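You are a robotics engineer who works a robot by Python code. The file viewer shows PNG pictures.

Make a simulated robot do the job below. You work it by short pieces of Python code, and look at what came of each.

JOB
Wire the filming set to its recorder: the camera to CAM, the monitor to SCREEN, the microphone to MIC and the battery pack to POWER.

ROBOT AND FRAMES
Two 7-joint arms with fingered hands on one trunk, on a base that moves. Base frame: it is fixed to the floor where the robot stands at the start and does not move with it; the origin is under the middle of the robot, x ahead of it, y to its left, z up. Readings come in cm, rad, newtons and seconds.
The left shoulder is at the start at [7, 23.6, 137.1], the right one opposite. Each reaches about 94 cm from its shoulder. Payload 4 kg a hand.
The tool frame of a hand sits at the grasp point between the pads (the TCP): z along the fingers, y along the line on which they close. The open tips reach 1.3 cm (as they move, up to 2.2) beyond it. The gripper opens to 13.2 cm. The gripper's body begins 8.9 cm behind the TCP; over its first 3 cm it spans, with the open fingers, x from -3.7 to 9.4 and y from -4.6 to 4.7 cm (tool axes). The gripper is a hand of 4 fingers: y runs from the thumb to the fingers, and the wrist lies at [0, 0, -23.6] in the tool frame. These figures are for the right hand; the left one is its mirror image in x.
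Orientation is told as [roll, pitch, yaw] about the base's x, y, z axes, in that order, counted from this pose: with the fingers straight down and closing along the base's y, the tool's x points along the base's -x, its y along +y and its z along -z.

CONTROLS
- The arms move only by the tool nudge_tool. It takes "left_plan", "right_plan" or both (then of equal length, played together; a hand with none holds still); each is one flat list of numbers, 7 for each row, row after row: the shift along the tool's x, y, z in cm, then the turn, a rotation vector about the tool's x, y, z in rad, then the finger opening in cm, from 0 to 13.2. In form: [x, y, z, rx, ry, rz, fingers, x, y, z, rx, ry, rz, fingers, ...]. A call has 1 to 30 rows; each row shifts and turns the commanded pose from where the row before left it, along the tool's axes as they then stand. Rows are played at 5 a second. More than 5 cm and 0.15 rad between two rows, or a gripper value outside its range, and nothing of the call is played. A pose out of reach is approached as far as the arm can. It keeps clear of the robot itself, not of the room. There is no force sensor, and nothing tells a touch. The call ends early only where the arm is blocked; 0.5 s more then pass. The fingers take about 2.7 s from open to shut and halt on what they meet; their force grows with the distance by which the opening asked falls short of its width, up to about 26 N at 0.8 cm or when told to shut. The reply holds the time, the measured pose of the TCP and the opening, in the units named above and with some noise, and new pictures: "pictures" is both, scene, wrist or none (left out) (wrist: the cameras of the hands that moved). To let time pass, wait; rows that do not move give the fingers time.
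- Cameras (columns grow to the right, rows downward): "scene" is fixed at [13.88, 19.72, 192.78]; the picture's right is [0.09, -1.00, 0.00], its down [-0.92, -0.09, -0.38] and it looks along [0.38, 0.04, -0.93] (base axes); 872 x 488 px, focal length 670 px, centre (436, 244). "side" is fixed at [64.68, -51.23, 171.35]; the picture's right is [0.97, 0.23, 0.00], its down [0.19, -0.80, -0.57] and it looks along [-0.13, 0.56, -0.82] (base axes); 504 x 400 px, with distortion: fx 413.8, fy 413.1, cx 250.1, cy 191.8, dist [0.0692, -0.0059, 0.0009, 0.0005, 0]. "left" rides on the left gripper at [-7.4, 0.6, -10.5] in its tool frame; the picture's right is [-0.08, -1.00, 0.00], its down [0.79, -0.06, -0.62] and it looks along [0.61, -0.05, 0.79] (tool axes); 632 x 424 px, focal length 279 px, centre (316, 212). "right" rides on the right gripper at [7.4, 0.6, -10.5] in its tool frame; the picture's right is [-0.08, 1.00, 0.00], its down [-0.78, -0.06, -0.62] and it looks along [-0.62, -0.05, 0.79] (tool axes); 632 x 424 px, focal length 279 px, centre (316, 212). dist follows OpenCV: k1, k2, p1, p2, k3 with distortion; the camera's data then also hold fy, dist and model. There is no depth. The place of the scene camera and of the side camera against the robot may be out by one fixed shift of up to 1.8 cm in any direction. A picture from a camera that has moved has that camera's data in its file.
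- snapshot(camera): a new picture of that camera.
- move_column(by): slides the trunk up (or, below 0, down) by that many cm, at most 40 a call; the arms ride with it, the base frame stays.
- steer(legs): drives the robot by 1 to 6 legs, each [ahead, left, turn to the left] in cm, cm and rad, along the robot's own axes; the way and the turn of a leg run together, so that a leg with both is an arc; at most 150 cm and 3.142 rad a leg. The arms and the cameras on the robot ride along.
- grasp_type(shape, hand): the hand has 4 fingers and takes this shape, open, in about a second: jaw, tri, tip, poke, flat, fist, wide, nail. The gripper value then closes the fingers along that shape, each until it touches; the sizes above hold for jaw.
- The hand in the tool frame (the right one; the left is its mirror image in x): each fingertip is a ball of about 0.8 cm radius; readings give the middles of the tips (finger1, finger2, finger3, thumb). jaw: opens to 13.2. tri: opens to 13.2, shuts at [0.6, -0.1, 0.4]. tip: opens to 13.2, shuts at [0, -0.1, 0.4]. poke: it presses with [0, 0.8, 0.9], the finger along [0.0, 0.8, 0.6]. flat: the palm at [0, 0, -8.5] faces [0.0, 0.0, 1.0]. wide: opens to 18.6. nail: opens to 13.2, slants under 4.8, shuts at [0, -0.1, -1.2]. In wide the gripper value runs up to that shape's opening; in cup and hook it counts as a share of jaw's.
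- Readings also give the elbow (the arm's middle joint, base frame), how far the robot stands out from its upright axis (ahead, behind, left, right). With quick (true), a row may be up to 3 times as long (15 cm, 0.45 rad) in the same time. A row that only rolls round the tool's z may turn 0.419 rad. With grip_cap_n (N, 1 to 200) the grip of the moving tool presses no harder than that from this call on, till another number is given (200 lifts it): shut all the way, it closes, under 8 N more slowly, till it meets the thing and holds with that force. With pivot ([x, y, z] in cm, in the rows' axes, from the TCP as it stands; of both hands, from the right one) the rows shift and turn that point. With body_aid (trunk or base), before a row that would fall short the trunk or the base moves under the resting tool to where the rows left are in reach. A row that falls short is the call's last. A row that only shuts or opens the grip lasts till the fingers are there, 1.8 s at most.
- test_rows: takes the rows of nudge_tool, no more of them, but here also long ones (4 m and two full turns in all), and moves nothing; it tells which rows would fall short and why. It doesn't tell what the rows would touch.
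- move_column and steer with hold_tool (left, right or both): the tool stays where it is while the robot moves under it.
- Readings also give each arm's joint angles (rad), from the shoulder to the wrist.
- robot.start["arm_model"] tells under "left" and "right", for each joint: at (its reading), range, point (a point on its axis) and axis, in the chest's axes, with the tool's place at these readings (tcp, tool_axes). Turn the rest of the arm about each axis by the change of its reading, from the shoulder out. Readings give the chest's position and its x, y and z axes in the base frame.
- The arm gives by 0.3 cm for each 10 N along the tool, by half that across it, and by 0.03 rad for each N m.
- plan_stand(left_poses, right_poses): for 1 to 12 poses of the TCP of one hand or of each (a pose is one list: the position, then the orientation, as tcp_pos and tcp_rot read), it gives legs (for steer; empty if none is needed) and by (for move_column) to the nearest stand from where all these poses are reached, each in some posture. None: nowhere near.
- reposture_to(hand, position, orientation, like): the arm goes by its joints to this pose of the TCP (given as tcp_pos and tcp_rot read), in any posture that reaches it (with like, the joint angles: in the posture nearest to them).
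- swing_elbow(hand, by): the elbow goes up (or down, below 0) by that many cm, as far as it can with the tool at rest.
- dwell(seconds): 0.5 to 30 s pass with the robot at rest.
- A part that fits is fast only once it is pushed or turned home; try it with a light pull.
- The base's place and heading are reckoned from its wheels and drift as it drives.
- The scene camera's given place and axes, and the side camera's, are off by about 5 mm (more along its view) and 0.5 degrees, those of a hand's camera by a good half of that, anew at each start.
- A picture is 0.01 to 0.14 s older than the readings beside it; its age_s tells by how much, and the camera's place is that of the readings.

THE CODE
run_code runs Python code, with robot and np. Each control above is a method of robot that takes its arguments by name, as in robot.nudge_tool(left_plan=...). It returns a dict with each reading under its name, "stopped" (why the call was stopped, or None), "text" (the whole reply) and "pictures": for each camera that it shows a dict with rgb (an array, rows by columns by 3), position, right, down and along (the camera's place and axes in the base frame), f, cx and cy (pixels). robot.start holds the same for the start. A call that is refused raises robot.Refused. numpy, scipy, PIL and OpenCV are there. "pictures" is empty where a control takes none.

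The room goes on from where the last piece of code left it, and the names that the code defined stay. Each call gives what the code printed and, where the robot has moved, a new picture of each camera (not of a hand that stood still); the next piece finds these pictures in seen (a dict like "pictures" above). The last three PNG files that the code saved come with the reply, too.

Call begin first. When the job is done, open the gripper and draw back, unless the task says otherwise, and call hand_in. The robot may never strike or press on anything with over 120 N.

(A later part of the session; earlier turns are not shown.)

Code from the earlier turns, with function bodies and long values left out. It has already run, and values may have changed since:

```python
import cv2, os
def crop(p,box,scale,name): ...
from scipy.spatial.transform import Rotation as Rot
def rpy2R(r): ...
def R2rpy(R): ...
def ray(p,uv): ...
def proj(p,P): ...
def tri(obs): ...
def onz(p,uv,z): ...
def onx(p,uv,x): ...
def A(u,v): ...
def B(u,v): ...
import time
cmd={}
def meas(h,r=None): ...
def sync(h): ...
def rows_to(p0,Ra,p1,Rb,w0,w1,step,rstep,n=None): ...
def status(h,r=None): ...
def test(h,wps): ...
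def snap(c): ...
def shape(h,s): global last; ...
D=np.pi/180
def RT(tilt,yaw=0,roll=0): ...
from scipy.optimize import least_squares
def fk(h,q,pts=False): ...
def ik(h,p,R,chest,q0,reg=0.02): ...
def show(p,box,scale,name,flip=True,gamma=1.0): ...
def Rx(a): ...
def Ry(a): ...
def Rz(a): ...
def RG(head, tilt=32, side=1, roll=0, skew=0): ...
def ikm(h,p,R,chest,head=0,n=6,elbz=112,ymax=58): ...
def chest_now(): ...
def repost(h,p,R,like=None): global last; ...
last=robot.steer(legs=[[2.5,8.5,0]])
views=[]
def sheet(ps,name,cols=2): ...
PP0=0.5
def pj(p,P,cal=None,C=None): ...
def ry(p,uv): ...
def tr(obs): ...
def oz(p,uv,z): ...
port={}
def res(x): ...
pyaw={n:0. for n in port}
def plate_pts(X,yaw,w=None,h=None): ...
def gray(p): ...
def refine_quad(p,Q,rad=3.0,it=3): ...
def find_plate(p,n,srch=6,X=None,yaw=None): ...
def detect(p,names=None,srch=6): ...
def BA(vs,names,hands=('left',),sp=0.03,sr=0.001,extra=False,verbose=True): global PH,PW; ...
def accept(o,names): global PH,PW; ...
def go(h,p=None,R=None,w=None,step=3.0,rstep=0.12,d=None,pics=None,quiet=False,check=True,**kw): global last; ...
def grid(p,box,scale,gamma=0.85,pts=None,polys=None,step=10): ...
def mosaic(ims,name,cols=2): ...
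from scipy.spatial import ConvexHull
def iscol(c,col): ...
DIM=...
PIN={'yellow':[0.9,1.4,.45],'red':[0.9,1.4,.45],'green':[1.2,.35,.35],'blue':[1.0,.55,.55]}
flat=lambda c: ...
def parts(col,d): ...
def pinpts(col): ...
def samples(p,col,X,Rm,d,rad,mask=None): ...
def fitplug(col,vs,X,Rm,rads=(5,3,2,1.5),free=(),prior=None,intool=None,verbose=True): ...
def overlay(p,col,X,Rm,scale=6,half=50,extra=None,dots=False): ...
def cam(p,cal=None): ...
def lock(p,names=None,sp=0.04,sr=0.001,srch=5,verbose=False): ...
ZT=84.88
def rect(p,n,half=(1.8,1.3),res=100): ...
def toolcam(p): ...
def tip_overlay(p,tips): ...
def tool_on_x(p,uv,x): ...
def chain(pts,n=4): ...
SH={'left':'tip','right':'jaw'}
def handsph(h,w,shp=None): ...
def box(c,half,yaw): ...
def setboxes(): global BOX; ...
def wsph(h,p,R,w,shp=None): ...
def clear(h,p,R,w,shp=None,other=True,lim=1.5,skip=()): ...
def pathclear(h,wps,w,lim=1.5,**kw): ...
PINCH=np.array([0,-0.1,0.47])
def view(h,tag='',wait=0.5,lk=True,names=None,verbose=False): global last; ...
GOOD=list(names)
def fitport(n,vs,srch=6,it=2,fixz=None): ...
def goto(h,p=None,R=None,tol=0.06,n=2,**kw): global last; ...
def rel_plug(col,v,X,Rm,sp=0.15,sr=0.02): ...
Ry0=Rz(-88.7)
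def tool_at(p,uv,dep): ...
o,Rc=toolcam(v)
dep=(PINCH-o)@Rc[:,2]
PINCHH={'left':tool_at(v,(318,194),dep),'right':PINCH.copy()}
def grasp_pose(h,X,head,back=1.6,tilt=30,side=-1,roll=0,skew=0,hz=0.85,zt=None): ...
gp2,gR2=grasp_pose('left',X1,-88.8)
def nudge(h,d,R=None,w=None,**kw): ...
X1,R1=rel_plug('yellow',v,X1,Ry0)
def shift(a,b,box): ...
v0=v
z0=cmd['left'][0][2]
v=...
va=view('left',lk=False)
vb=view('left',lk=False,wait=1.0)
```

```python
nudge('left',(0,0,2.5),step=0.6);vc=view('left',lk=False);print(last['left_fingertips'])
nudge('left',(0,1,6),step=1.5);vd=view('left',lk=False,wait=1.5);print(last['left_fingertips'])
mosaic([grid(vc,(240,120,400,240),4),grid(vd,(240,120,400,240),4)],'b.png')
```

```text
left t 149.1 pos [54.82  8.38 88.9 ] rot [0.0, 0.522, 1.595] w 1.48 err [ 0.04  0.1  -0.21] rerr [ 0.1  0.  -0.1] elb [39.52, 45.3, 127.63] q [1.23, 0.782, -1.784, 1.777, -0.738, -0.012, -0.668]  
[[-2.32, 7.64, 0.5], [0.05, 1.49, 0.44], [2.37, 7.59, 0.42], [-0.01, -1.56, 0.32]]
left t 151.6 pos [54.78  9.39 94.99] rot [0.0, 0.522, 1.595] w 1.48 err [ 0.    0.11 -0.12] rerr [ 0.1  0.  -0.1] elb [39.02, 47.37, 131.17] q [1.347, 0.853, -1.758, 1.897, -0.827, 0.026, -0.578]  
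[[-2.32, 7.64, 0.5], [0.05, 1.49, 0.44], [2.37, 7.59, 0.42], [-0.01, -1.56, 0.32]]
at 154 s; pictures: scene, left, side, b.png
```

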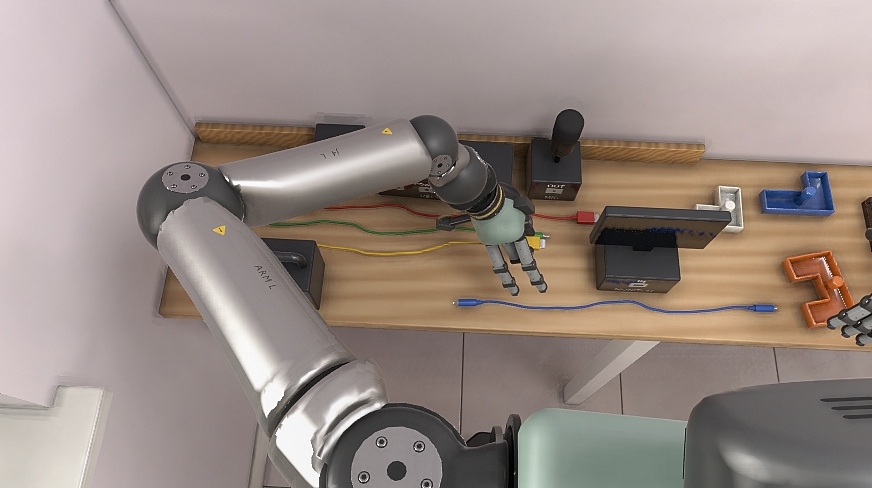

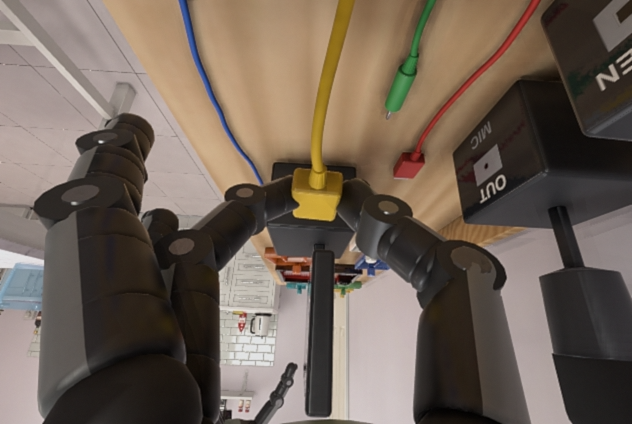

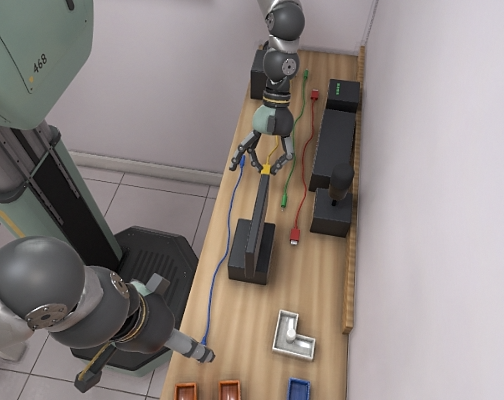

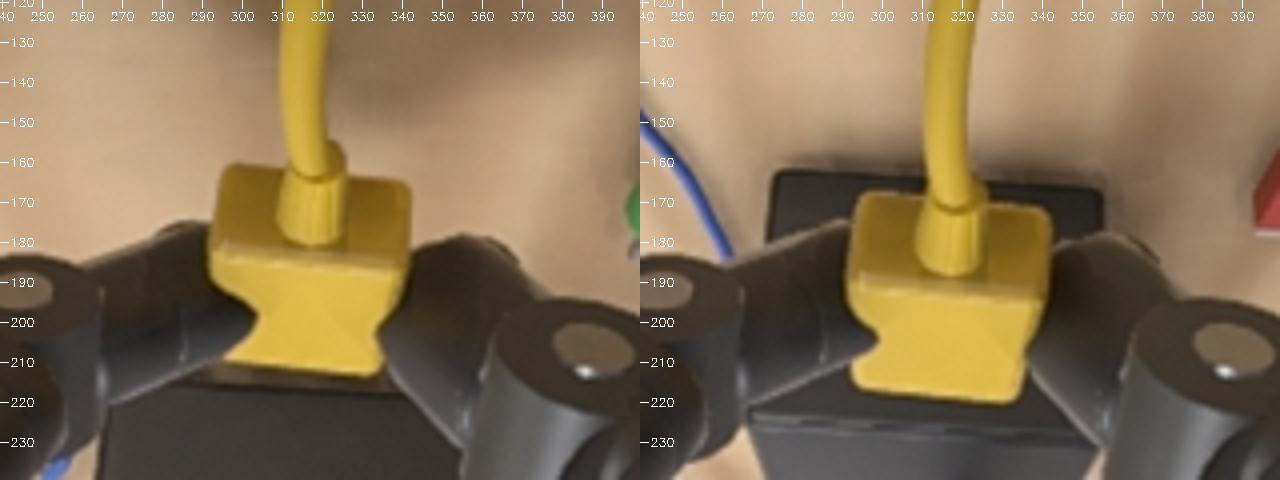

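```python
vs_=[view('left',lk=False,wait=1.5) for i in range(4)];print(last['left_width'],last['left_fingertips'])
mosaic([grid(v,(260,140,380,250),5) for v in vs_],'b.png')
```

```text
1.48 [[-2.32, 7.64, 0.5], [0.05, 1.49, 0.44], [2.37, 7.59, 0.42], [-0.01, -1.56, 0.32]]
at 164 s; pictures: scene, side, b.png
```

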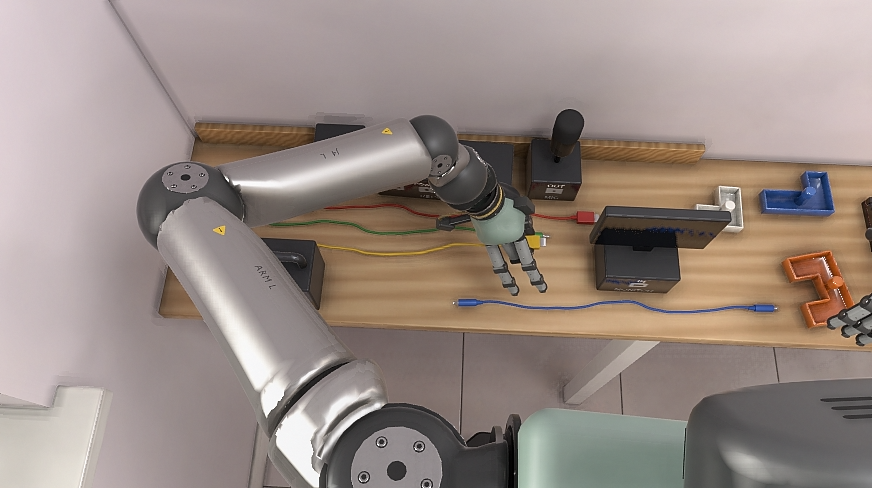

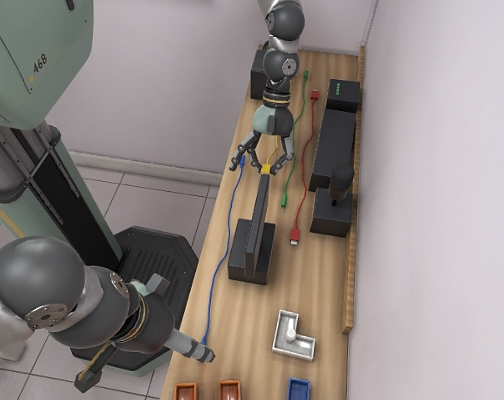

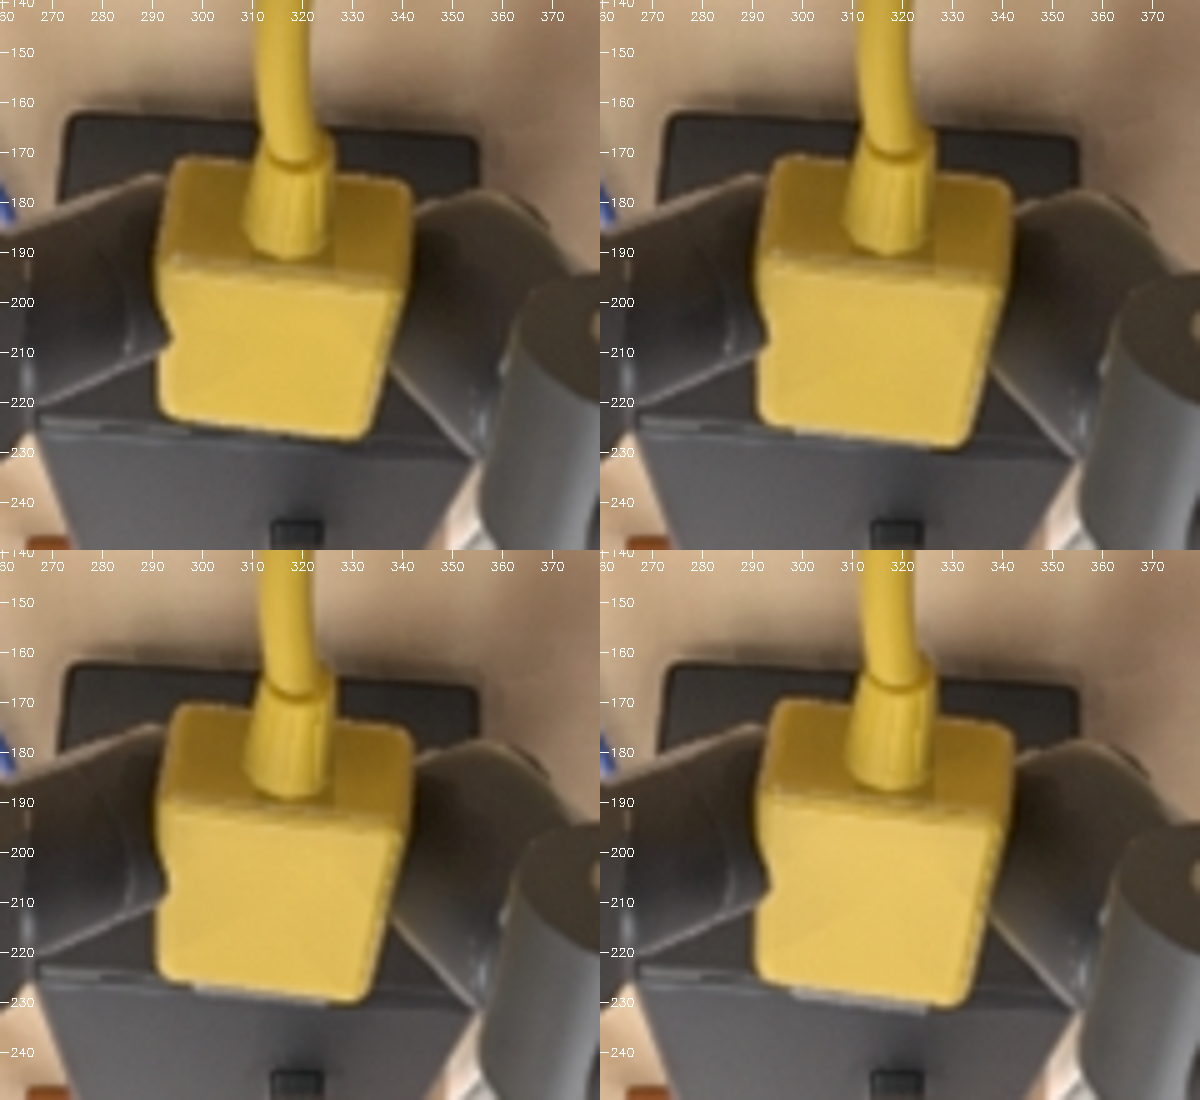

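```python
def handsph(h,w,shp=None,curl=False):
    shp=shp or SH[h];sx=1 if h=='right' else -1;S_=[];lab=[]
    def add(n,L): S_.extend(L);lab.extend([n]*len(L))
    def fing(x,w): return chain([((x,w/2+.78,.5),.8),((x,w/2+2.45-0.19*max(0,w-3.4),-1.0-.08*max(0,w-3.4)),.9),((x,4+.28*w-.1*max(0,w-3.4),-4.2),1.15),((x,3,-9),1.2)])
    add('f2',fing(0,w))
    add('th',chain([((0,-w/2-.88,.4),.9),((0,-w/2-1.8+.1*max(0,w-3.4),-1.3),.95),((0,-4.1-.27*w+.07*max(0,w-3.4),-4.1),1.25),((0,-2.6,-8.5),1.3)]))
    for n,x in(('f1',2.3*sx),('f3',-2.3*sx)):
        if shp=='tip': add(n,chain([((x,10.3,-1.1),.8),((x,8.8,-3),.9),((x,6.5,-5.6),1.1),((x,3,-9),1.2)]))
        elif shp=='held': add(n,fing(x,13.6))
        else: add(n,fing(x,w))
    add('palm',[np.r_[x,y,z,2.2] for x in(-1.8,1.8) for y in(-2.5,0,2.5) for z in(-10.8,-13)])
    add('wrist',[np.r_[0,0,z,4.6] for z in(-16,-20,-24)]+[np.r_[-5*sx,0,-14,2]])
    add('cam',[np.r_[8*sx,.6,-11.3,2.0],np.r_[6*sx,.6,-13.5,1.6],np.r_[8.5*sx,.6,-14,1.3]])
    S_=np.array(S_);S_[:,:3]+=PINCHH[h]-PINCH
    return S_,np.array(lab)
def occl(p):
    if 'sph' not in p:
        L=[]
        for h,((t,R),w,shp,tips) in p['st'].items():
            if shp=='tip' and tips[0][1]<9: shp='held'
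            W_,lab=wsph(h,t,R,w,shp)
            L.append(W_[np.isin(lab,['f1','f2','f3','th'])] if h==p['hand'] else W_)
        p['sph']=np.vstack(L)
    return p['sph']
def hidden(p,o,P,marg=0.08):
    if 'st' not in p: return False
    S_=occl(p);d=P-o;L=np.linalg.norm(d);d=d/L;c=S_[:,:3]-o;t=np.clip(c@d,0,L)
    return bool((np.linalg.norm(c-t[:,None]*d,axis=1)<S_[:,3]+marg).any())
def samples(p,col,X,Rm,d,rad,mask=None):
    out=[];C=cam(p);o,Rc=C
    if 'im' not in p: p['im']=p['rgb'].astype(np.float32)
    im=p['im'];H,W=im.shape[:2];hulls=[];ds=np.arange(-rad-2.5,rad+2.51,0.25)
    for pi,(P,b) in enumerate(parts(col,d)):
        Wp=X+P@Rm.T
        if ((Wp-o)@Rc[:,2]).min()<2: return []
        uv=pj(p,Wp,C=C);hv=ConvexHull(uv).vertices;c=uv[hv].mean(0);hulls.append(uv[hv].astype(np.float32))
        bp=b*p['f']/((X-o)@Rc[:,2]);acc=0.7
        for i,j in zip(hv,np.roll(hv,-1)):
            ln=np.linalg.norm(uv[j]-uv[i]);t=(uv[j]-uv[i])/ln;n=np.array([t[1],-t[0]])
            if n@(uv[i]-c)<0:n=-n
            while acc<ln:
                s=acc/ln;acc+=1.5;P3=Wp[i]*(1-s)+Wp[j]*s
                q=pj(p,P3,C=C)[0]+n*bp
                if not(rad+3<q[0]<W-rad-4 and rad+3<q[1]<H-rad-4): continue
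                if pi==1 and cv2.pointPolygonTest(hulls[0],(float(q[0]),float(q[1])),True)>-3.5: continue
                if pi==1 and i>=32 and j>=32: continue
                if hidden(p,o,P3): continue
                Q=(q+ds[:,None]*n).astype(np.float32)
                v=cv2.remap(im,Q[None,:,0],Q[None,:,1],cv2.INTER_LINEAR)[0]
                m=iscol(v,col);tr_=np.where(m[:-1]&~m[1:])[0];tr_=[k for k in tr_ if 9<=k<len(ds)-10 and m[k-7:k].all() and not m[k+1:k+9].any()]
                if not tr_: continue
                k=min(tr_,key=lambda k:abs(ds[k]))
                off=ds[k]
                for it in range(2):
                    Q=(q+(off+np.arange(-9,10)*.25)[:,None]*n).astype(np.float32);v=cv2.remap(im,Q[None,:,0],Q[None,:,1],cv2.INTER_LINEAR)[0]
                    a=v[:3].mean(0);e=v[-3:].mean(0);pr=(v[2:17]-e)@(a-e)/((a-e)@(a-e)+1e-6)
                    off=off-7.5*.25+0.25*np.clip(pr,-.1,1.1).sum()
                out.append((pi,i,j,s,n,q+n*off))
            acc-=ln
    return out
def inhand(h,col,vs,Xt,Rt_,rads=(6,4,2.5,1.5),verbose=True,sp=0.1):
    for p in vs:
        t,R=p['st'][h][0]
        if p['hand']==h and 'dv' in p:
            dR=Rot.from_rotvec(p['dv'][3:]).as_matrix();o=cam(p)[0];t=o+dR@(t-(o-p['dv'][:3]));R=dR@R
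        p['hold']=(t,R)
    def prior(X,Rm):
        c=Rm.T@(PINCHH[h]-X);return np.r_[c[1]/0.15,(c[2])/0.4,(c[0]+1.6)/0.4]*3
    X,Rm,_=fitplug(col,vs,Xt,Rt_,rads=rads,prior=prior,intool=h,verbose=False)
    if verbose:
        t,R=vs[0]['hold'];print('tip',t+R@(X+Rm[:,0]*PIN[col][0]),'ypr',Rot.from_matrix(R@Rm).as_euler('ZYX')/D,'pinch in plug',Rm.T@(PINCHH[h]-X),'n',[len(p['ss']) for p in vs])
    return X,Rm
def ov_in(p,col,X,Rm,**kw):
    t,R=p['hold'];return overlay(p,col,t+R@X,R@Rm,**kw)
t,R=vb['tcp'];Xt=R.T@(X1-t);Rt_=R.T@Ry0;ims=[]
t0=time.time()
for p in [vb,vc,vd]+vs_:
    Xt,Rt_=inhand('left','yellow',[p],Xt,Rt_,rads=(9,6,4,2.5,1.5));ims.append(ov_in(p,'yellow',Xt,Rt_,scale=4,half=48,dots=True))
print(time.time()-t0)
mosaic(ims,'b.png',4)
```

```text
tip [54.77  5.72 85.6 ] ypr [-87.91  -1.17   0.24] pinch in plug [-1.11  0.05  0.23] n [73]
tip [54.64  5.48 88.13] ypr [-87.69  -1.82   2.91] pinch in plug [-1.46  0.31  0.11] n [69]
tip [54.84  6.57 94.52] ypr [-87.64  -3.14   2.65] pinch in plug [-1.39  0.05 -0.16] n [84]
tip [54.8   6.53 94.99] ypr [-88.26  -8.55   3.27] pinch in plug [-1.5   0.05 -0.41] n [103]
tip [54.8   6.56 95.13] ypr [-88.36 -11.18   3.67] pinch in plug [-1.52  0.04 -0.44] n [109]
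tip [54.79  6.58 95.23] ypr [-88.59 -13.3    4.  ] pinch in plug [-1.53  0.04 -0.46] n [107]
tip [54.78  6.61 95.3 ] ypr [-88.79 -15.19   4.69] pinch in plug [-1.54  0.04 -0.45] n [108]
3.9438421726226807
at 164 s; pictures: b.png
```

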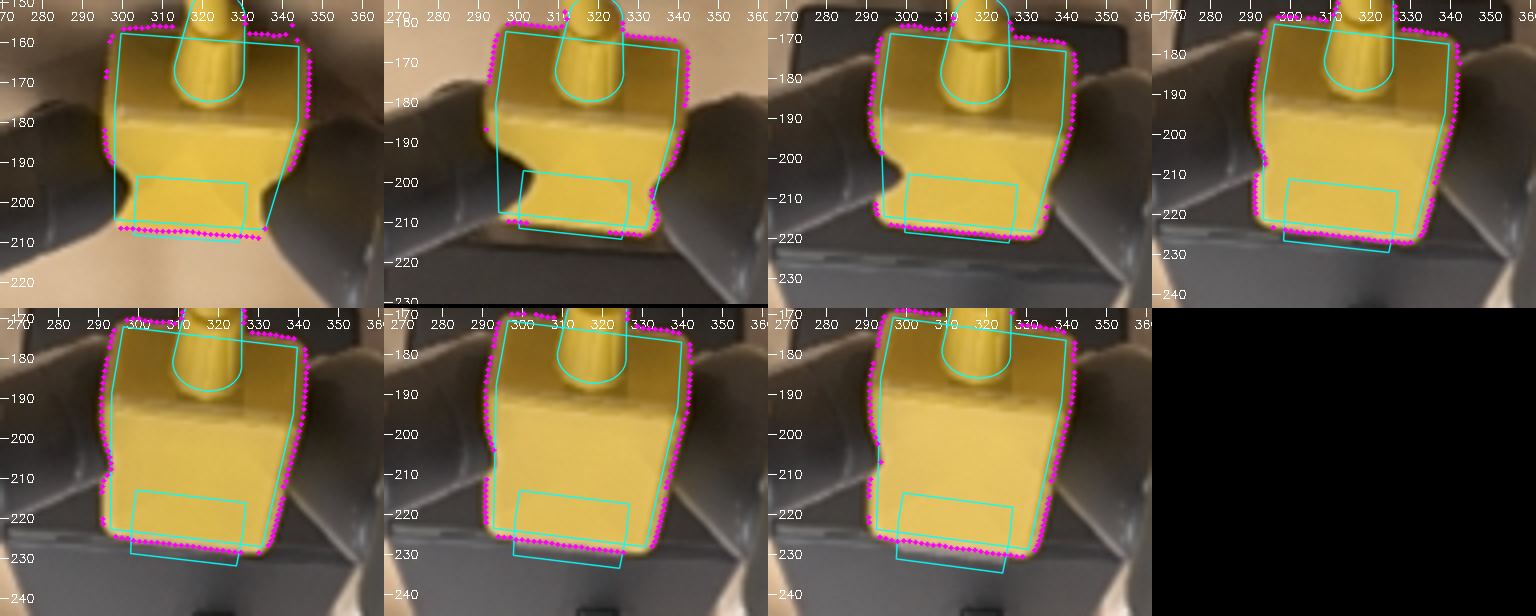

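```python
SH['left']='tip'
wps=[((45,3,92),RG(-95,30,-1)),((44.5,-12,91),RG(-95,30,-1))]
print(pathclear('left',wps,1.5,shp='held'));test('left',wps)
go('left',w=1.1,quiet=True)
go('left',(50,4,93),RG(-92,30,-1),step=2)
print(last['left_fingertips'])
```

```text
[]
4 every row is in reach
left fingertips at the last pose, as now bent (base frame): [[37.0, -9.6, 89.2], [43.1, -12.1, 90.4], [36.7, -13.5, 91.6], [46.1, -12.3, 90.6]]
left t 170.0 pos [50.01  3.94 92.66] rot [0.006, 0.521, 1.539] w 1.5 err [ 0.01 -0.06 -0.34] rerr [0.2 0.3 0. ] elb [40.61, 44.62, 128.8] q [1.281, 0.752, -1.77, 1.967, -0.805, -0.103, -0.529]  
[[-2.27, 7.77, 0.38], [0.0, 1.49, 0.54], [2.2, 7.67, 0.35], [-0.01, -1.56, 0.32]]
at 170 s; pictures: scene, left, side
```

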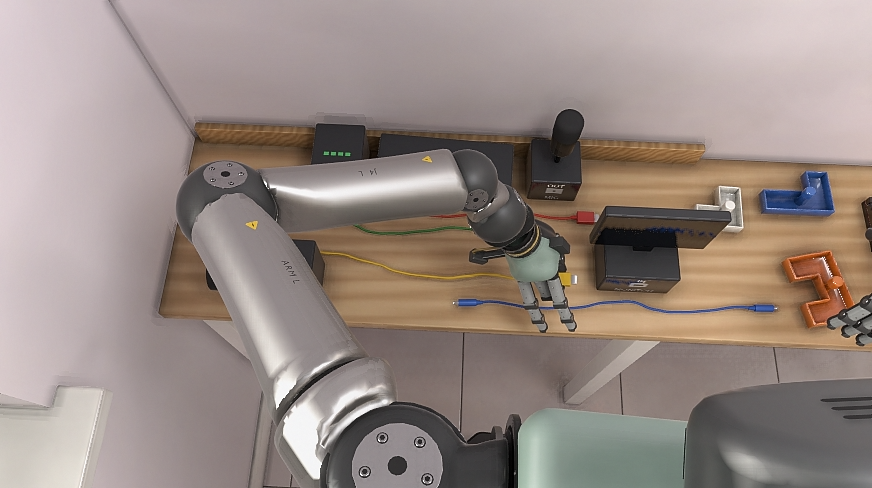

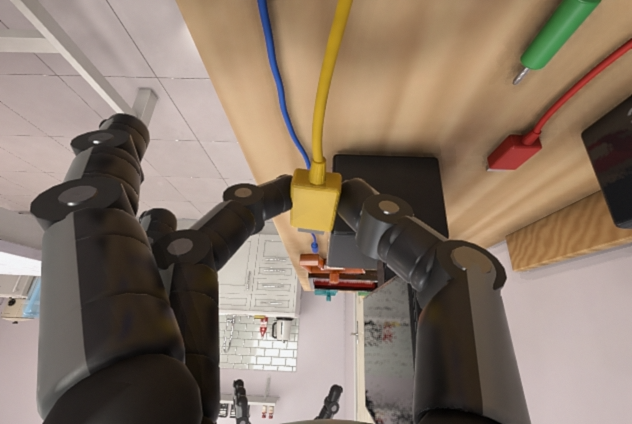

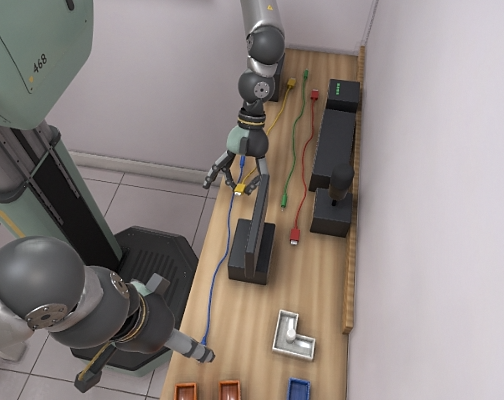

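```python
go('left',(45,0,91),RG(-95,30,-1),step=2)
go('left',(44.5,-12,89.5),step=2)
wps=[((40,-26,92),RG(50,20))]
print(pathclear('right',wps,13.2,lim=3));
go('right',*wps[0])
def pair(h,lk=False,wait=0.5):
    o='left' if h=='right' else 'right'
    a=view(h,lk=False,wait=wait);b=view(o,lk=False,wait=0)
    if lk: lock(a,GOOD);lock(b,GOOD)
    return a,b
a,b=pair('left');a2,b2=pair('left',wait=2)
Xt,Rt_=inhand('left','yellow',[a],Xt,Rt_,rads=(9,6,4,2.5,1.5));b['hold']=a['hold']
ims=[ov_in(a,'yellow',Xt,Rt_,scale=6,half=48,dots=True),ov_in(b,'yellow',Xt,Rt_,scale=6,half=48)]
Xt2,Rt2=inhand('left','yellow',[a2],Xt,Rt_,rads=(4,2.5,1.5));b2['hold']=a2['hold']
ims+=[ov_in(a2,'yellow',Xt2,Rt2,scale=6,half=48,dots=True),ov_in(b2,'yellow',Xt2,Rt2,scale=6,half=48)]
mosaic(ims,'b.png')
```

```text
left t 174.6 pos [45.   -0.21 90.76] rot [0.007, 0.522, 1.484] w 1.51 err [ 0.   -0.21 -0.24] rerr [ 0.1  0.3 -0.2] elb [42.03, 42.03, 126.39] q [1.222, 0.663, -1.808, 2.018, -0.771, -0.22, -0.506]  
left t 176.8 pos [ 44.42 -12.06  89.22] rot [0.009, 0.522, 1.484] w 1.56 err [-0.08 -0.06 -0.28] rerr [ 0.1  0.4 -0.2] elb [45.3, 31.32, 123.54] q [1.175, 0.319, -1.784, 1.817, -0.792, -0.297, -0.375]  
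[]
right t 179.6 pos [ 40.2  -26.02  91.89] rot [0.0, -0.352, 0.872] w 13.16 err [ 0.2  -0.02 -0.11] rerr [ 0.1 -0.1 -0. ] elb [22.26, -57.89, 134.27] q [1.407, 1.41, -2.135, 2.391, -0.644, -0.485, -0.225]  
tip [ 44.18 -14.93  89.66] ypr [-96.18 -16.82   3.04] pinch in plug [-1.65 -0.07 -0.43] n [111]
tip [ 44.19 -14.92  89.64] ypr [-96.01 -16.26   3.75] pinch in plug [-1.64 -0.07 -0.44] n [113]
at 183 s; pictures: scene, right, left, side, b.png
```

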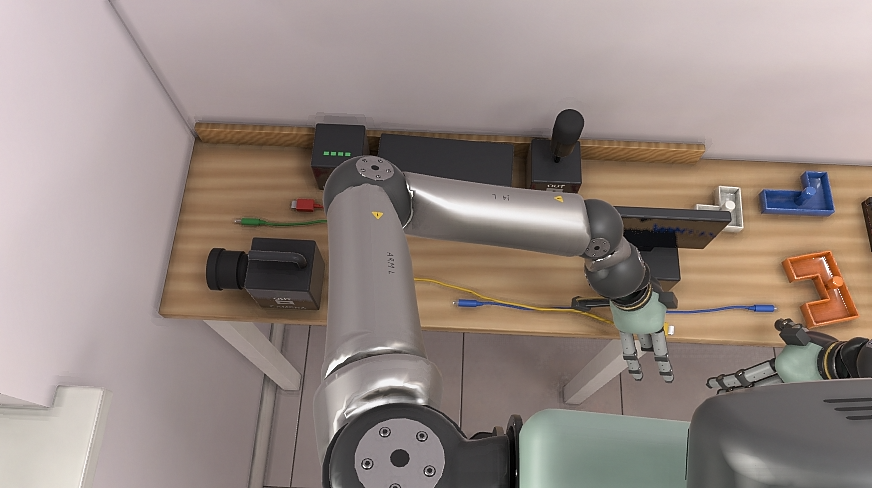

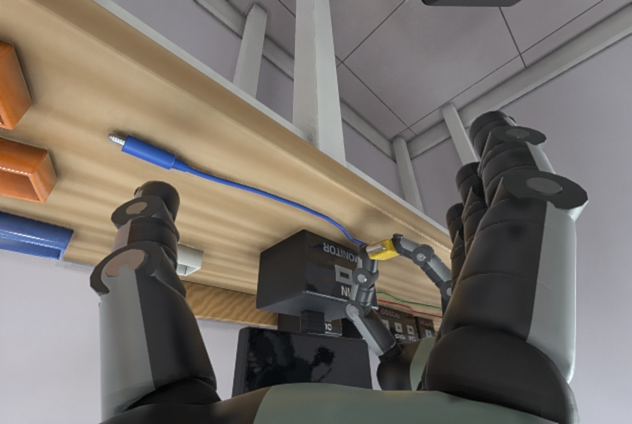

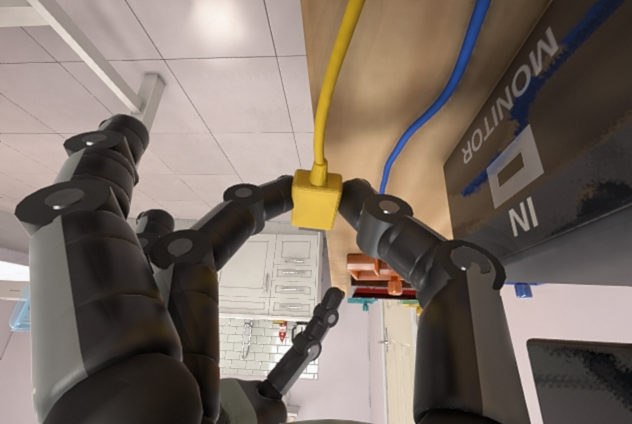

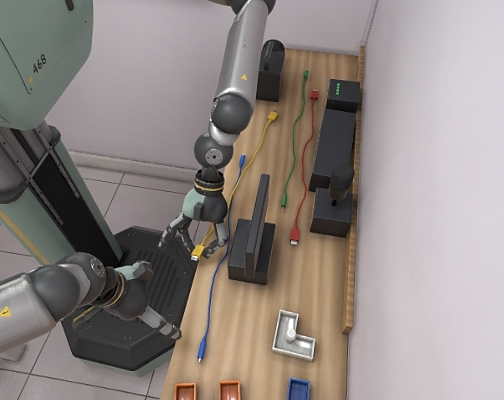

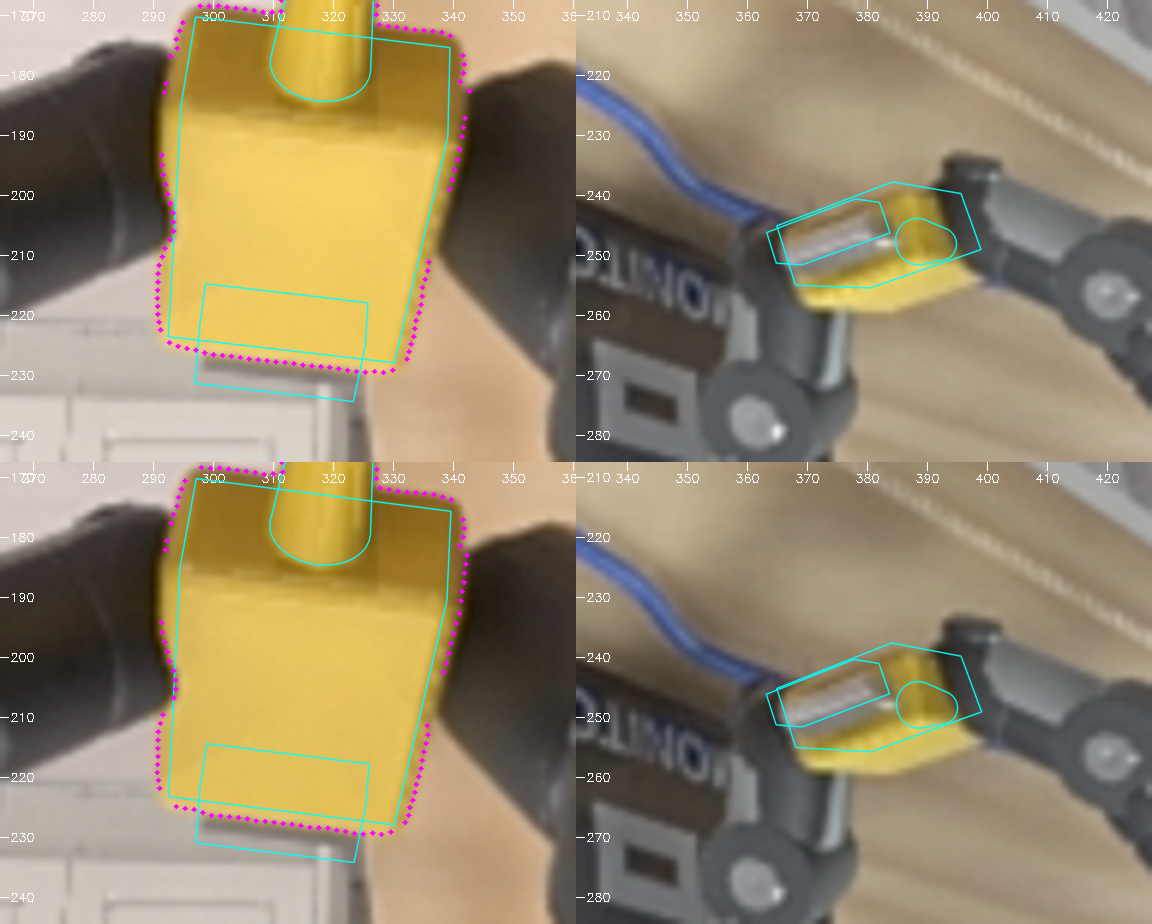

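```python
def plate_samples(p,n,rad,hull=None):
    C=cam(p);o,Rc=C;g=gray(p).astype(np.float32);H,W=g.shape;out=[]
    if (port[n]-o)@Rc[:,2]<3 or (port[n]-o)@np.array([np.cos(pyaw[n]),np.sin(pyaw[n]),0])<2: return out
    P=plate_pts(port[n],pyaw[n]);Q=pj(p,P,C=C);c=Q.mean(0);ds=np.arange(-rad-1.5,rad+1.51,0.2)
    for i in range(4):
        a,b=Q[i],Q[(i+1)%4];ln=np.linalg.norm(b-a);t=(b-a)/ln;nn=np.array([t[1],-t[0]])
        if nn@(a-c)<0:nn=-nn
        for s in np.linspace(0.1,0.9,max(3,min(14,int(ln/2.5)))):
            P3=P[i]*(1-s)+P[(i+1)%4]*s;q=pj(p,P3,C=C)[0]
            if not(rad+3<q[0]<W-rad-4 and rad+3<q[1]<H-rad-4): continue
            if hull is not None and cv2.pointPolygonTest(hull,(float(q[0]),float(q[1])),True)>-3.5: continue
            if hidden(p,o,P3,0.15): continue
            QQ=(q+ds[:,None]*nn).astype(np.float32);v=cv2.remap(g,QQ[None,:,0],QQ[None,:,1],cv2.INTER_CUBIC)[0]
            dv=v[:-10]-v[10:];j=int(np.argmax(dv));dd=ds[5:-5]
            if dv[j]<28 or j<3 or j>len(dv)-4: continue
            cin=p['rgb'][int(round(q[1]+nn[1]*(dd[j]-2))),int(round(q[0]+nn[0]*(dd[j]-2)))].astype(float)
            if cin.min()<0.72*cin.max(): continue
            w=np.clip(dv-0.5*dv[j],0,None)*(abs(dd-dd[j])<2)
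            out.append((P3,nn,q+nn*(w@dd/w.sum()),n))
    return out
def lock2(p,names,hull=None,sp=0.12,sr=0.003,rads=(5,2.5,2),verbose=True):
    p.pop('dv',None);o,R=cam(p);x=np.zeros(6)
    for rad in rads:
        ss=sum([plate_samples(p,n,rad,hull) for n in names],[])
        if len(ss)<6: print('lock2: few samples',len(ss));p['ps']=ss;return False
        P=np.array([s[0] for s in ss]);N=np.array([s[1] for s in ss]);Q=np.array([s[2] for s in ss])
        def f(d): return np.r_[((pj(p,P,C=(o+d[:3],Rot.from_rotvec(d[3:]).as_matrix()@R))-Q)*N).sum(1)/0.3,d[:3]/sp,d[3:]/sr]
        s=least_squares(f,x,loss='cauchy',f_scale=6 if rad>3 else 1.5,x_scale=[.1]*3+[.003]*3);x=s.x;p['dv']=x
    p['ps']=ss
    if verbose: print('  lock',{n:sum(a[3]==n for a in ss) for n in names if any(a[3]==n for a in ss)},'dv',x[:3],x[3:]/D,'med %.2f'%(np.median(abs(s.fun[:-6]))*.3))
    return True
G={}   # state of the present grip
def plughull(p,col,X,Rm):
    P=np.vstack([a for a,b in parts(col,DIM[col]+np.array([.2,.2,.2,0,0,0]))]+[pinpts(col)]);uv=pj(p,X+P@Rm.T)
    return uv[ConvexHull(uv).vertices].astype(np.float32)
def portR(n): return Rz(pyaw[n]/D)
def measure(n,names=None,wait=0.5,rads=(4,2.5,1.5),lrads=(5,2.5,2),sp=0.12,show=None,verbose=True):
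    h,col=G['h'],G['col']
    p=view(h,lk=False,wait=wait)
    G['X'],G['R']=inhand(h,col,[p],G['X'],G['R'],rads=rads,verbose=False)
    t,R=p['hold'];hull=plughull(p,col,t+R@G['X'],R@G['R'])
    lock2(p,names or G['names'],hull,sp=sp,rads=lrads,verbose=verbose)
    if 'dv' in p:
        dR=Rot.from_rotvec(p['dv'][3:]).as_matrix();o=cam(p)[0];t=o+dR@(t-(o-p['dv'][:3]));R=dR@R;p['hold']=(t,R)
    Xw,Rw=t+R@G['X'],R@G['R'];Rp=portR(n)
    m=dict(p=p,X=Xw,R=Rw,tip=Xw+Rw[:,0]*PIN[col][0],t=t,Rt=R,time=last['time_s'])
    m['e']=Rp.T@(m['tip']-port[n]);m['front']=Rp.T@(Xw-port[n]);m['ypr']=Rot.from_matrix(Rp.T@Rw).as_euler('ZYX')/D;m['pinch']=Rp.T@(t+R@PINCHH[h]-port[n])
    G['m']=m
    if verbose: print('t %.1f tip'%m['time'],m['e'],'front',m['front'],'ypr',np.round(m['ypr'],1),'pinch in plug',G['R'].T@(PINCHH[h]-G['X']),'n',len(p['ss']),'w',last[h+'_width'],'lag',Rp.T@(meas(h)[0]-cmd[h][0]))
    return m
def pic(m,n,scale=6,half=55):
    p=m['p'];pol=[(pj(p,plate_pts(port[n],pyaw[n])),(0,255,0))]
    w,h_={'yellow':(1.52,.56),'red':(1.52,.56),'green':(.44,.44),'blue':(.64,.64)}[G['col']]
    pol.append((pj(p,plate_pts(port[n],pyaw[n],w,h_)),(0,255,0)))
    return overlay(p,G['col'],m['X'],m['R'],scale,half,extra=pol)
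def rawpic(m,scale=6,half=55,gamma=0.8):
    p=m['p'];c=pj(p,m['X']-m['R'][:,0]*1.0)[0];return grid(p,(c[0]-half,c[1]-half*0.8,c[0]+half,c[1]+half*0.8),scale,gamma)
G.update(h='left',col='yellow',X=Xt2,R=Rt2,names=['SCR','MIC','POW','CAM'])
go('right',(48,-30,104),RG(50,15))
wps=[((45,3,92),RG(-85,30,-1)),((54,14,93),RG(-30,30,-1)),((59,15.5,90),RG(0,30,-1))]
print(pathclear('left',wps,1.5,shp='held'))
for p,R in wps: go('left',p,R,step=2)
m=measure('SCR',rads=(9,6,4,2.5,1.5));mosaic([pic(m,'SCR'),rawpic(m)],'b.png')
```

```text
right t 188.1 pos [ 47.98 -29.92 103.77] rot [0.001, -0.267, 0.875] w 13.16 err [-0.02  0.08 -0.23] rerr [ 0.3 -0.1  0.1] elb [24.03, -57.34, 137.65] q [1.719, 1.381, -1.841, 2.337, -1.192, -0.087, 0.052]  
[(1.27, 'mon', 'th')]
left t 190.7 pos [45.02  3.01 92.  ] rot [-0.003, 0.523, 1.657] w 1.46 err [0.02 0.01 0.  ] rerr [ 0.  -0.1  0. ] elb [38.98, 45.88, 126.71] q [1.201, 0.791, -1.789, 2.133, -0.744, -0.321, -0.4]  
left t 193.2 pos [54.17 13.92 92.77] rot [0.002, 0.523, 2.616] w 1.42 err [ 0.17 -0.08 -0.23] rerr [-0.1  0.1 -0.2] elb [34.56, 50.12, 127.81] q [1.15, 0.967, -1.723, 2.178, -0.714, -0.723, 0.305]  
left t 194.9 pos [59.06 15.45 89.85] rot [0.003, 0.519, -3.141] w 1.48 err [ 0.06 -0.05 -0.15] rerr [-0.1  0.3 -0.1] elb [38.89, 44.31, 124.56] q [1.096, 0.744, -1.655, 1.967, -0.986, -0.937, 0.956]  
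  lock {'SCR': 21, 'POW': 32, 'CAM': 48} dv [-0.09 -0.06  0.1 ] [-0.   -0.03  0.04] med 0.06
t 195.6 tip [-3.54 -0.41  1.35] front [-4.36 -0.4   1.13] ypr [ -0.6 -15.3   3.5] pinch in plug [-1.46  0.25 -0.35] n 109 w 1.43 lag [ 0.08 -0.06 -0.13]
at 196 s; pictures: scene, right, left, side, b.png
```

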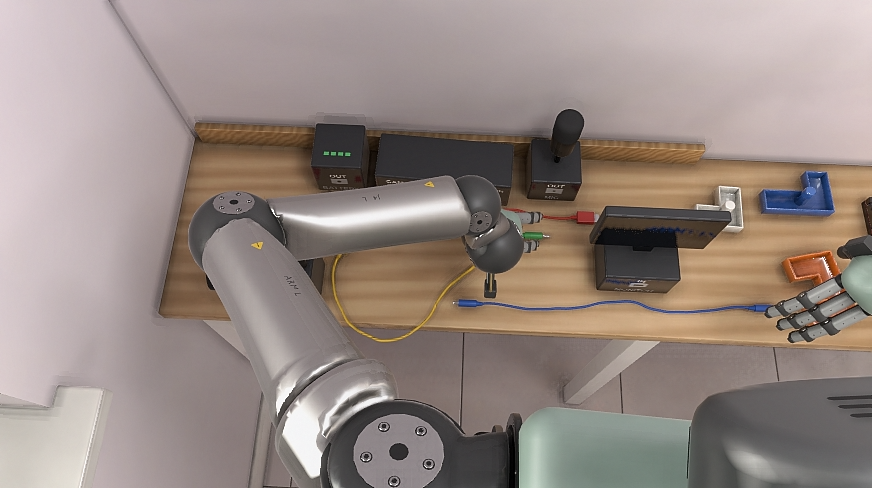

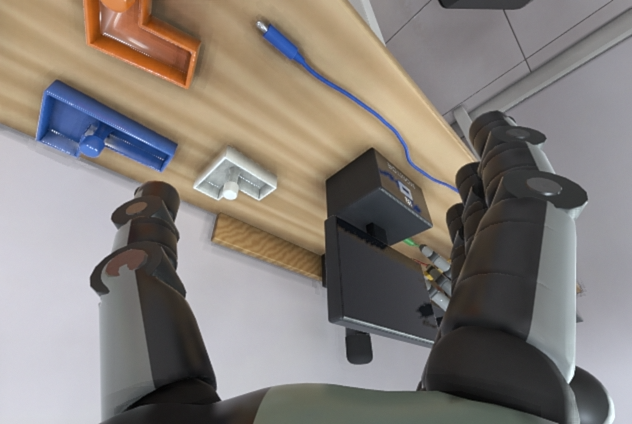

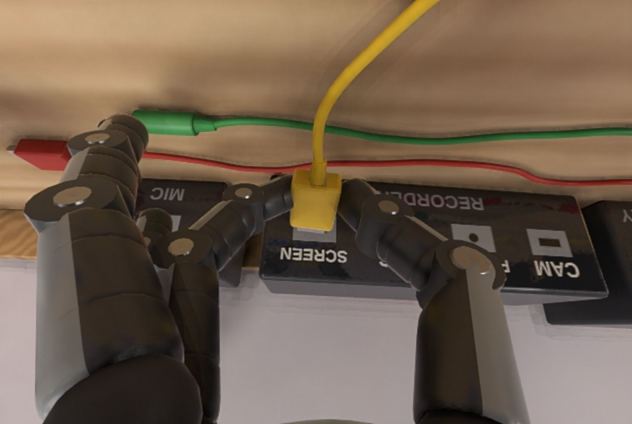

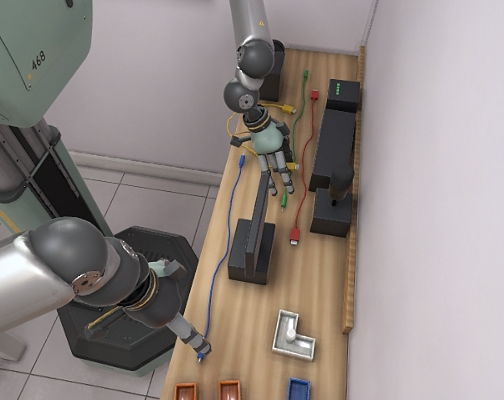

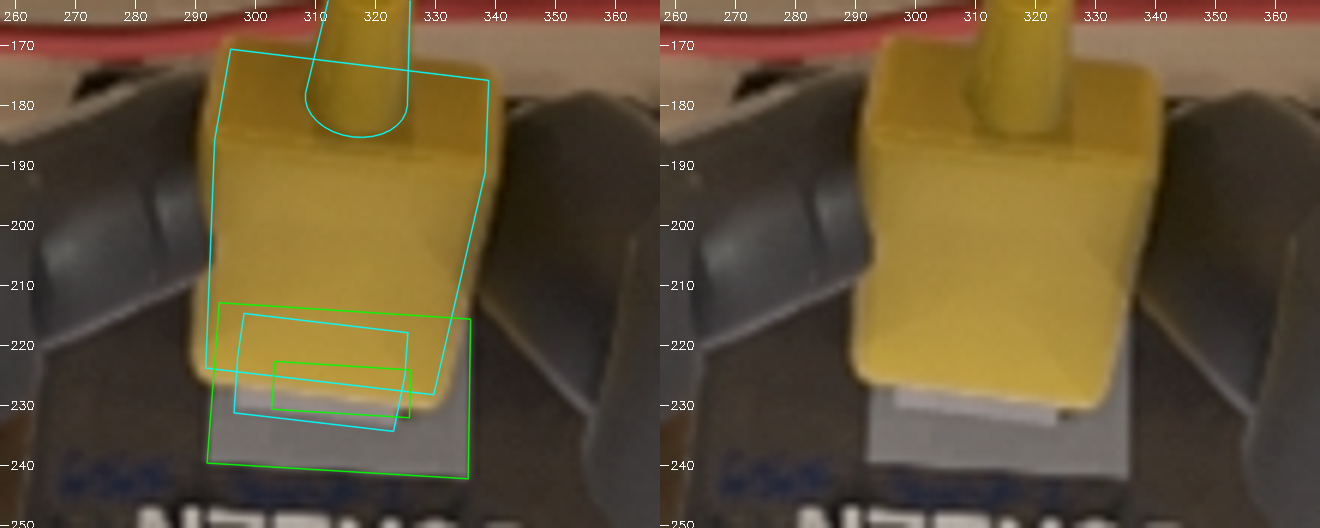

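```python
def aim(n,e,ypr=(0,None,0),step=0.5,gain=1.0,rstep=0.06):
    """move so that the tip comes to e (port frame) with the given yaw, pitch, roll (None: keep)"""
    h=G['h'];m=G['m'];Rp=portR(n)
    y=[m['ypr'][i] if ypr[i] is None else ypr[i] for i in range(3)]
    if not flat(G['col']): y[2]=None
    if y[2] is None:
        a=m['R'][:,0];b=Rp@Rz(y[0])@Ry(y[1])[:,0];ax=np.cross(a,b);dR=Rot.from_rotvec(ax/ (np.linalg.norm(ax)+1e-9)*np.arcsin(np.linalg.norm(ax))).as_matrix()
    else: dR=Rp@Rot.from_euler('ZYX',np.array(y)*D).as_matrix()@m['R'].T
    tip1=m['tip']+gain*(port[n]+Rp@np.array(e,float)-m['tip'])
    t1=tip1+dR@(m['t']-m['tip'])
    return go(h,cmd[h][0]+(t1-m['t']),dR@cmd[h][1],step=step,rstep=rstep,quiet=True)
aim('SCR',(-1.5,0,0),(0,None,0),step=1);m=measure('SCR');ims=[pic(m,'SCR')]
for i in range(5):
    nudge('left',(0.15,0,0),quiet=True);m=measure('SCR')
ims.append(pic(m,'SCR'));mosaic(ims,'b.png')
```

```text
lock {'SCR': 35, 'POW': 27, 'CAM': 54} dv [-0.   -0.08 -0.07] [-0.04  0.11 -0.02] med 0.06
t 200.7 tip [-1.48  0.13 -0.08] front [-2.3   0.13 -0.29] ypr [  0.1 -14.2   1.8] pinch in plug [-1.41  0.22 -0.5 ] n 116 w 1.46 lag [ 0.09  0.08 -0.1 ]
  lock {'SCR': 36, 'POW': 29, 'CAM': 54} dv [-0.02 -0.05 -0.04] [0.02 0.07 0.03] med 0.06
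t 202.8 tip [-1.27  0.12 -0.22] front [-2.1   0.11 -0.4 ] ypr [  0.1 -12.5   1. ] pinch in plug [-1.41  0.17 -0.48] n 118 w 1.46 lag [ 0.13 -0.03 -0.21]
  lock {'SCR': 36, 'MIC': 1, 'POW': 32, 'CAM': 54} dv [ 0.05 -0.1  -0.03] [ 0.02  0.11 -0.05] med 0.07
t 204.8 tip [-1.14  0.06 -0.27] front [-1.98  0.06 -0.43] ypr [  0.1 -10.7   0.3] pinch in plug [-1.41  0.13 -0.56] n 111 w 1.46 lag [ 0.03 -0.06 -0.27]
  lock {'SCR': 36, 'POW': 34, 'CAM': 54} dv [ 0.07 -0.07  0.04] [-0.04  0.05  0.05] med 0.06
t 206.9 tip [-0.9   0.07 -0.43] front [-1.74  0.08 -0.53] ypr [-0.5 -6.4 -1.3] pinch in plug [-1.38  0.02 -0.4 ] n 102 w 1.44 lag [ 0.04 -0.2  -0.2 ]
  lock {'SCR': 35, 'POW': 35, 'CAM': 54} dv [ 0.07 -0.01 -0.  ] [-0.01  0.1   0.01] med 0.06
t 208.9 tip [-0.72  0.13 -0.48] front [-1.56  0.14 -0.56] ypr [-0.5 -6.  -0.9] pinch in plug [-1.5   0.2  -0.36] n 92 w 1.44 lag [-0.05 -0.01 -0.14]
  lock {'SCR': 35, 'POW': 37, 'CAM': 54} dv [-0.03 -0.04 -0.  ] [-0.01  0.08 -0.03] med 0.07
t 210.6 tip [-0.56  0.07 -0.48] front [-1.41  0.07 -0.55] ypr [-0.4 -4.6 -0.6] pinch in plug [-1.5   0.23 -0.38] n 95 w 1.44 lag [ 0.04  0.   -0.11]
at 211 s; pictures: scene, left, side, b.png
```

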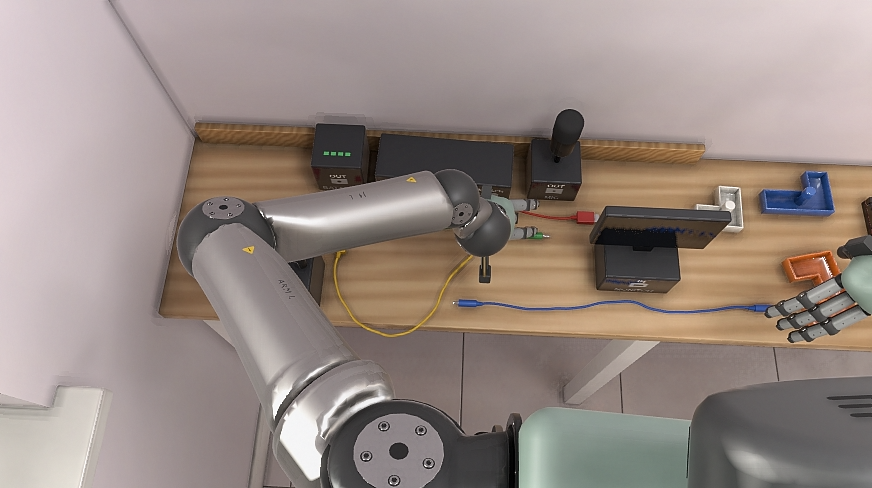

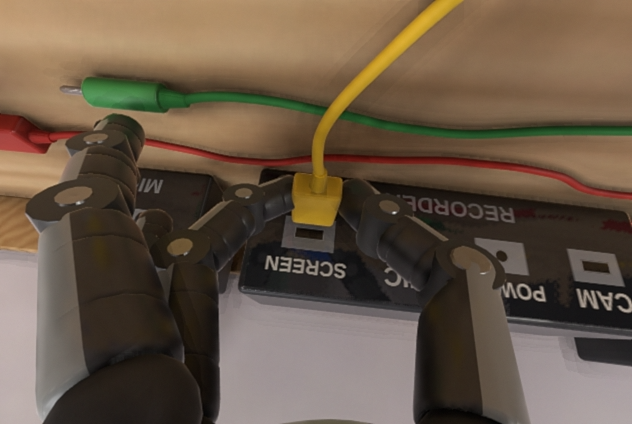

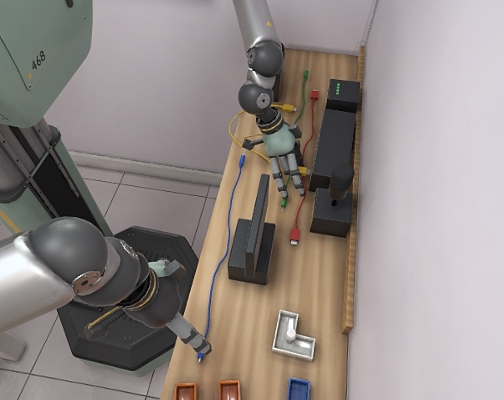

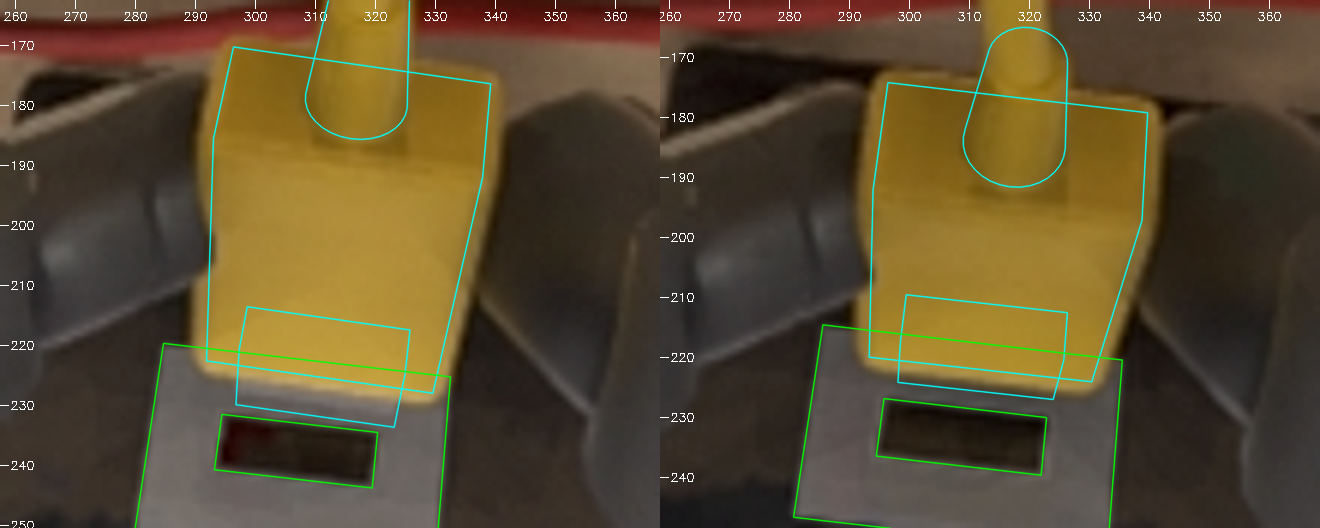

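```python
for i in range(4):
    aim('SCR',(-0.5,0,0),(0 if i==0 else None,None,0 if i==0 else None),gain=1 if i==0 else 0.7);m=measure('SCR')
mosaic([pic(m,'SCR'),rawpic(m)],'b.png')
```

```text
lock {'SCR': 34, 'POW': 41, 'CAM': 54} dv [ 0.13 -0.1   0.08] [ 0.08  0.04 -0.01] med 0.06
t 215.3 tip [-0.44  0.03 -0.15] front [-1.29  0.01 -0.21] ypr [ 1.1 -4.   1.8] pinch in plug [-1.56  0.18 -0.29] n 98 w 1.45 lag [-0.13 -0.01 -0.23]
  lock {'SCR': 33, 'POW': 41, 'CAM': 54} dv [-0.02 -0.08 -0.01] [ 0.    0.07 -0.02] med 0.06
t 217.5 tip [-0.51 -0.02 -0.06] front [-1.36 -0.03 -0.11] ypr [ 0.6 -3.2  0.7] pinch in plug [-1.53  0.12 -0.37] n 100 w 1.48 lag [ 0.02 -0.09 -0.2 ]
  lock {'SCR': 33, 'POW': 41, 'CAM': 54} dv [-0.01 -0.09 -0.01] [ 0.01  0.09 -0.01] med 0.06
t 219.2 tip [-0.51 -0.03 -0.07] front [-1.36 -0.03 -0.12] ypr [ 0.4 -3.1  1.4] pinch in plug [-1.53  0.11 -0.36] n 102 w 1.48 lag [ 0.01 -0.11 -0.24]
  lock {'SCR': 30, 'POW': 41, 'CAM': 54} dv [0.01 0.   0.09] [-0.04  0.01  0.08] med 0.05
t 220.8 tip [-0.54  0.05 -0.03] front [-1.39  0.04 -0.07] ypr [ 0.6 -2.8  1.3] pinch in plug [-1.54  0.16 -0.37] n 99 w 1.48 lag [-0.08 -0.1  -0.37]
at 221 s; pictures: scene, left, side, b.png
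```

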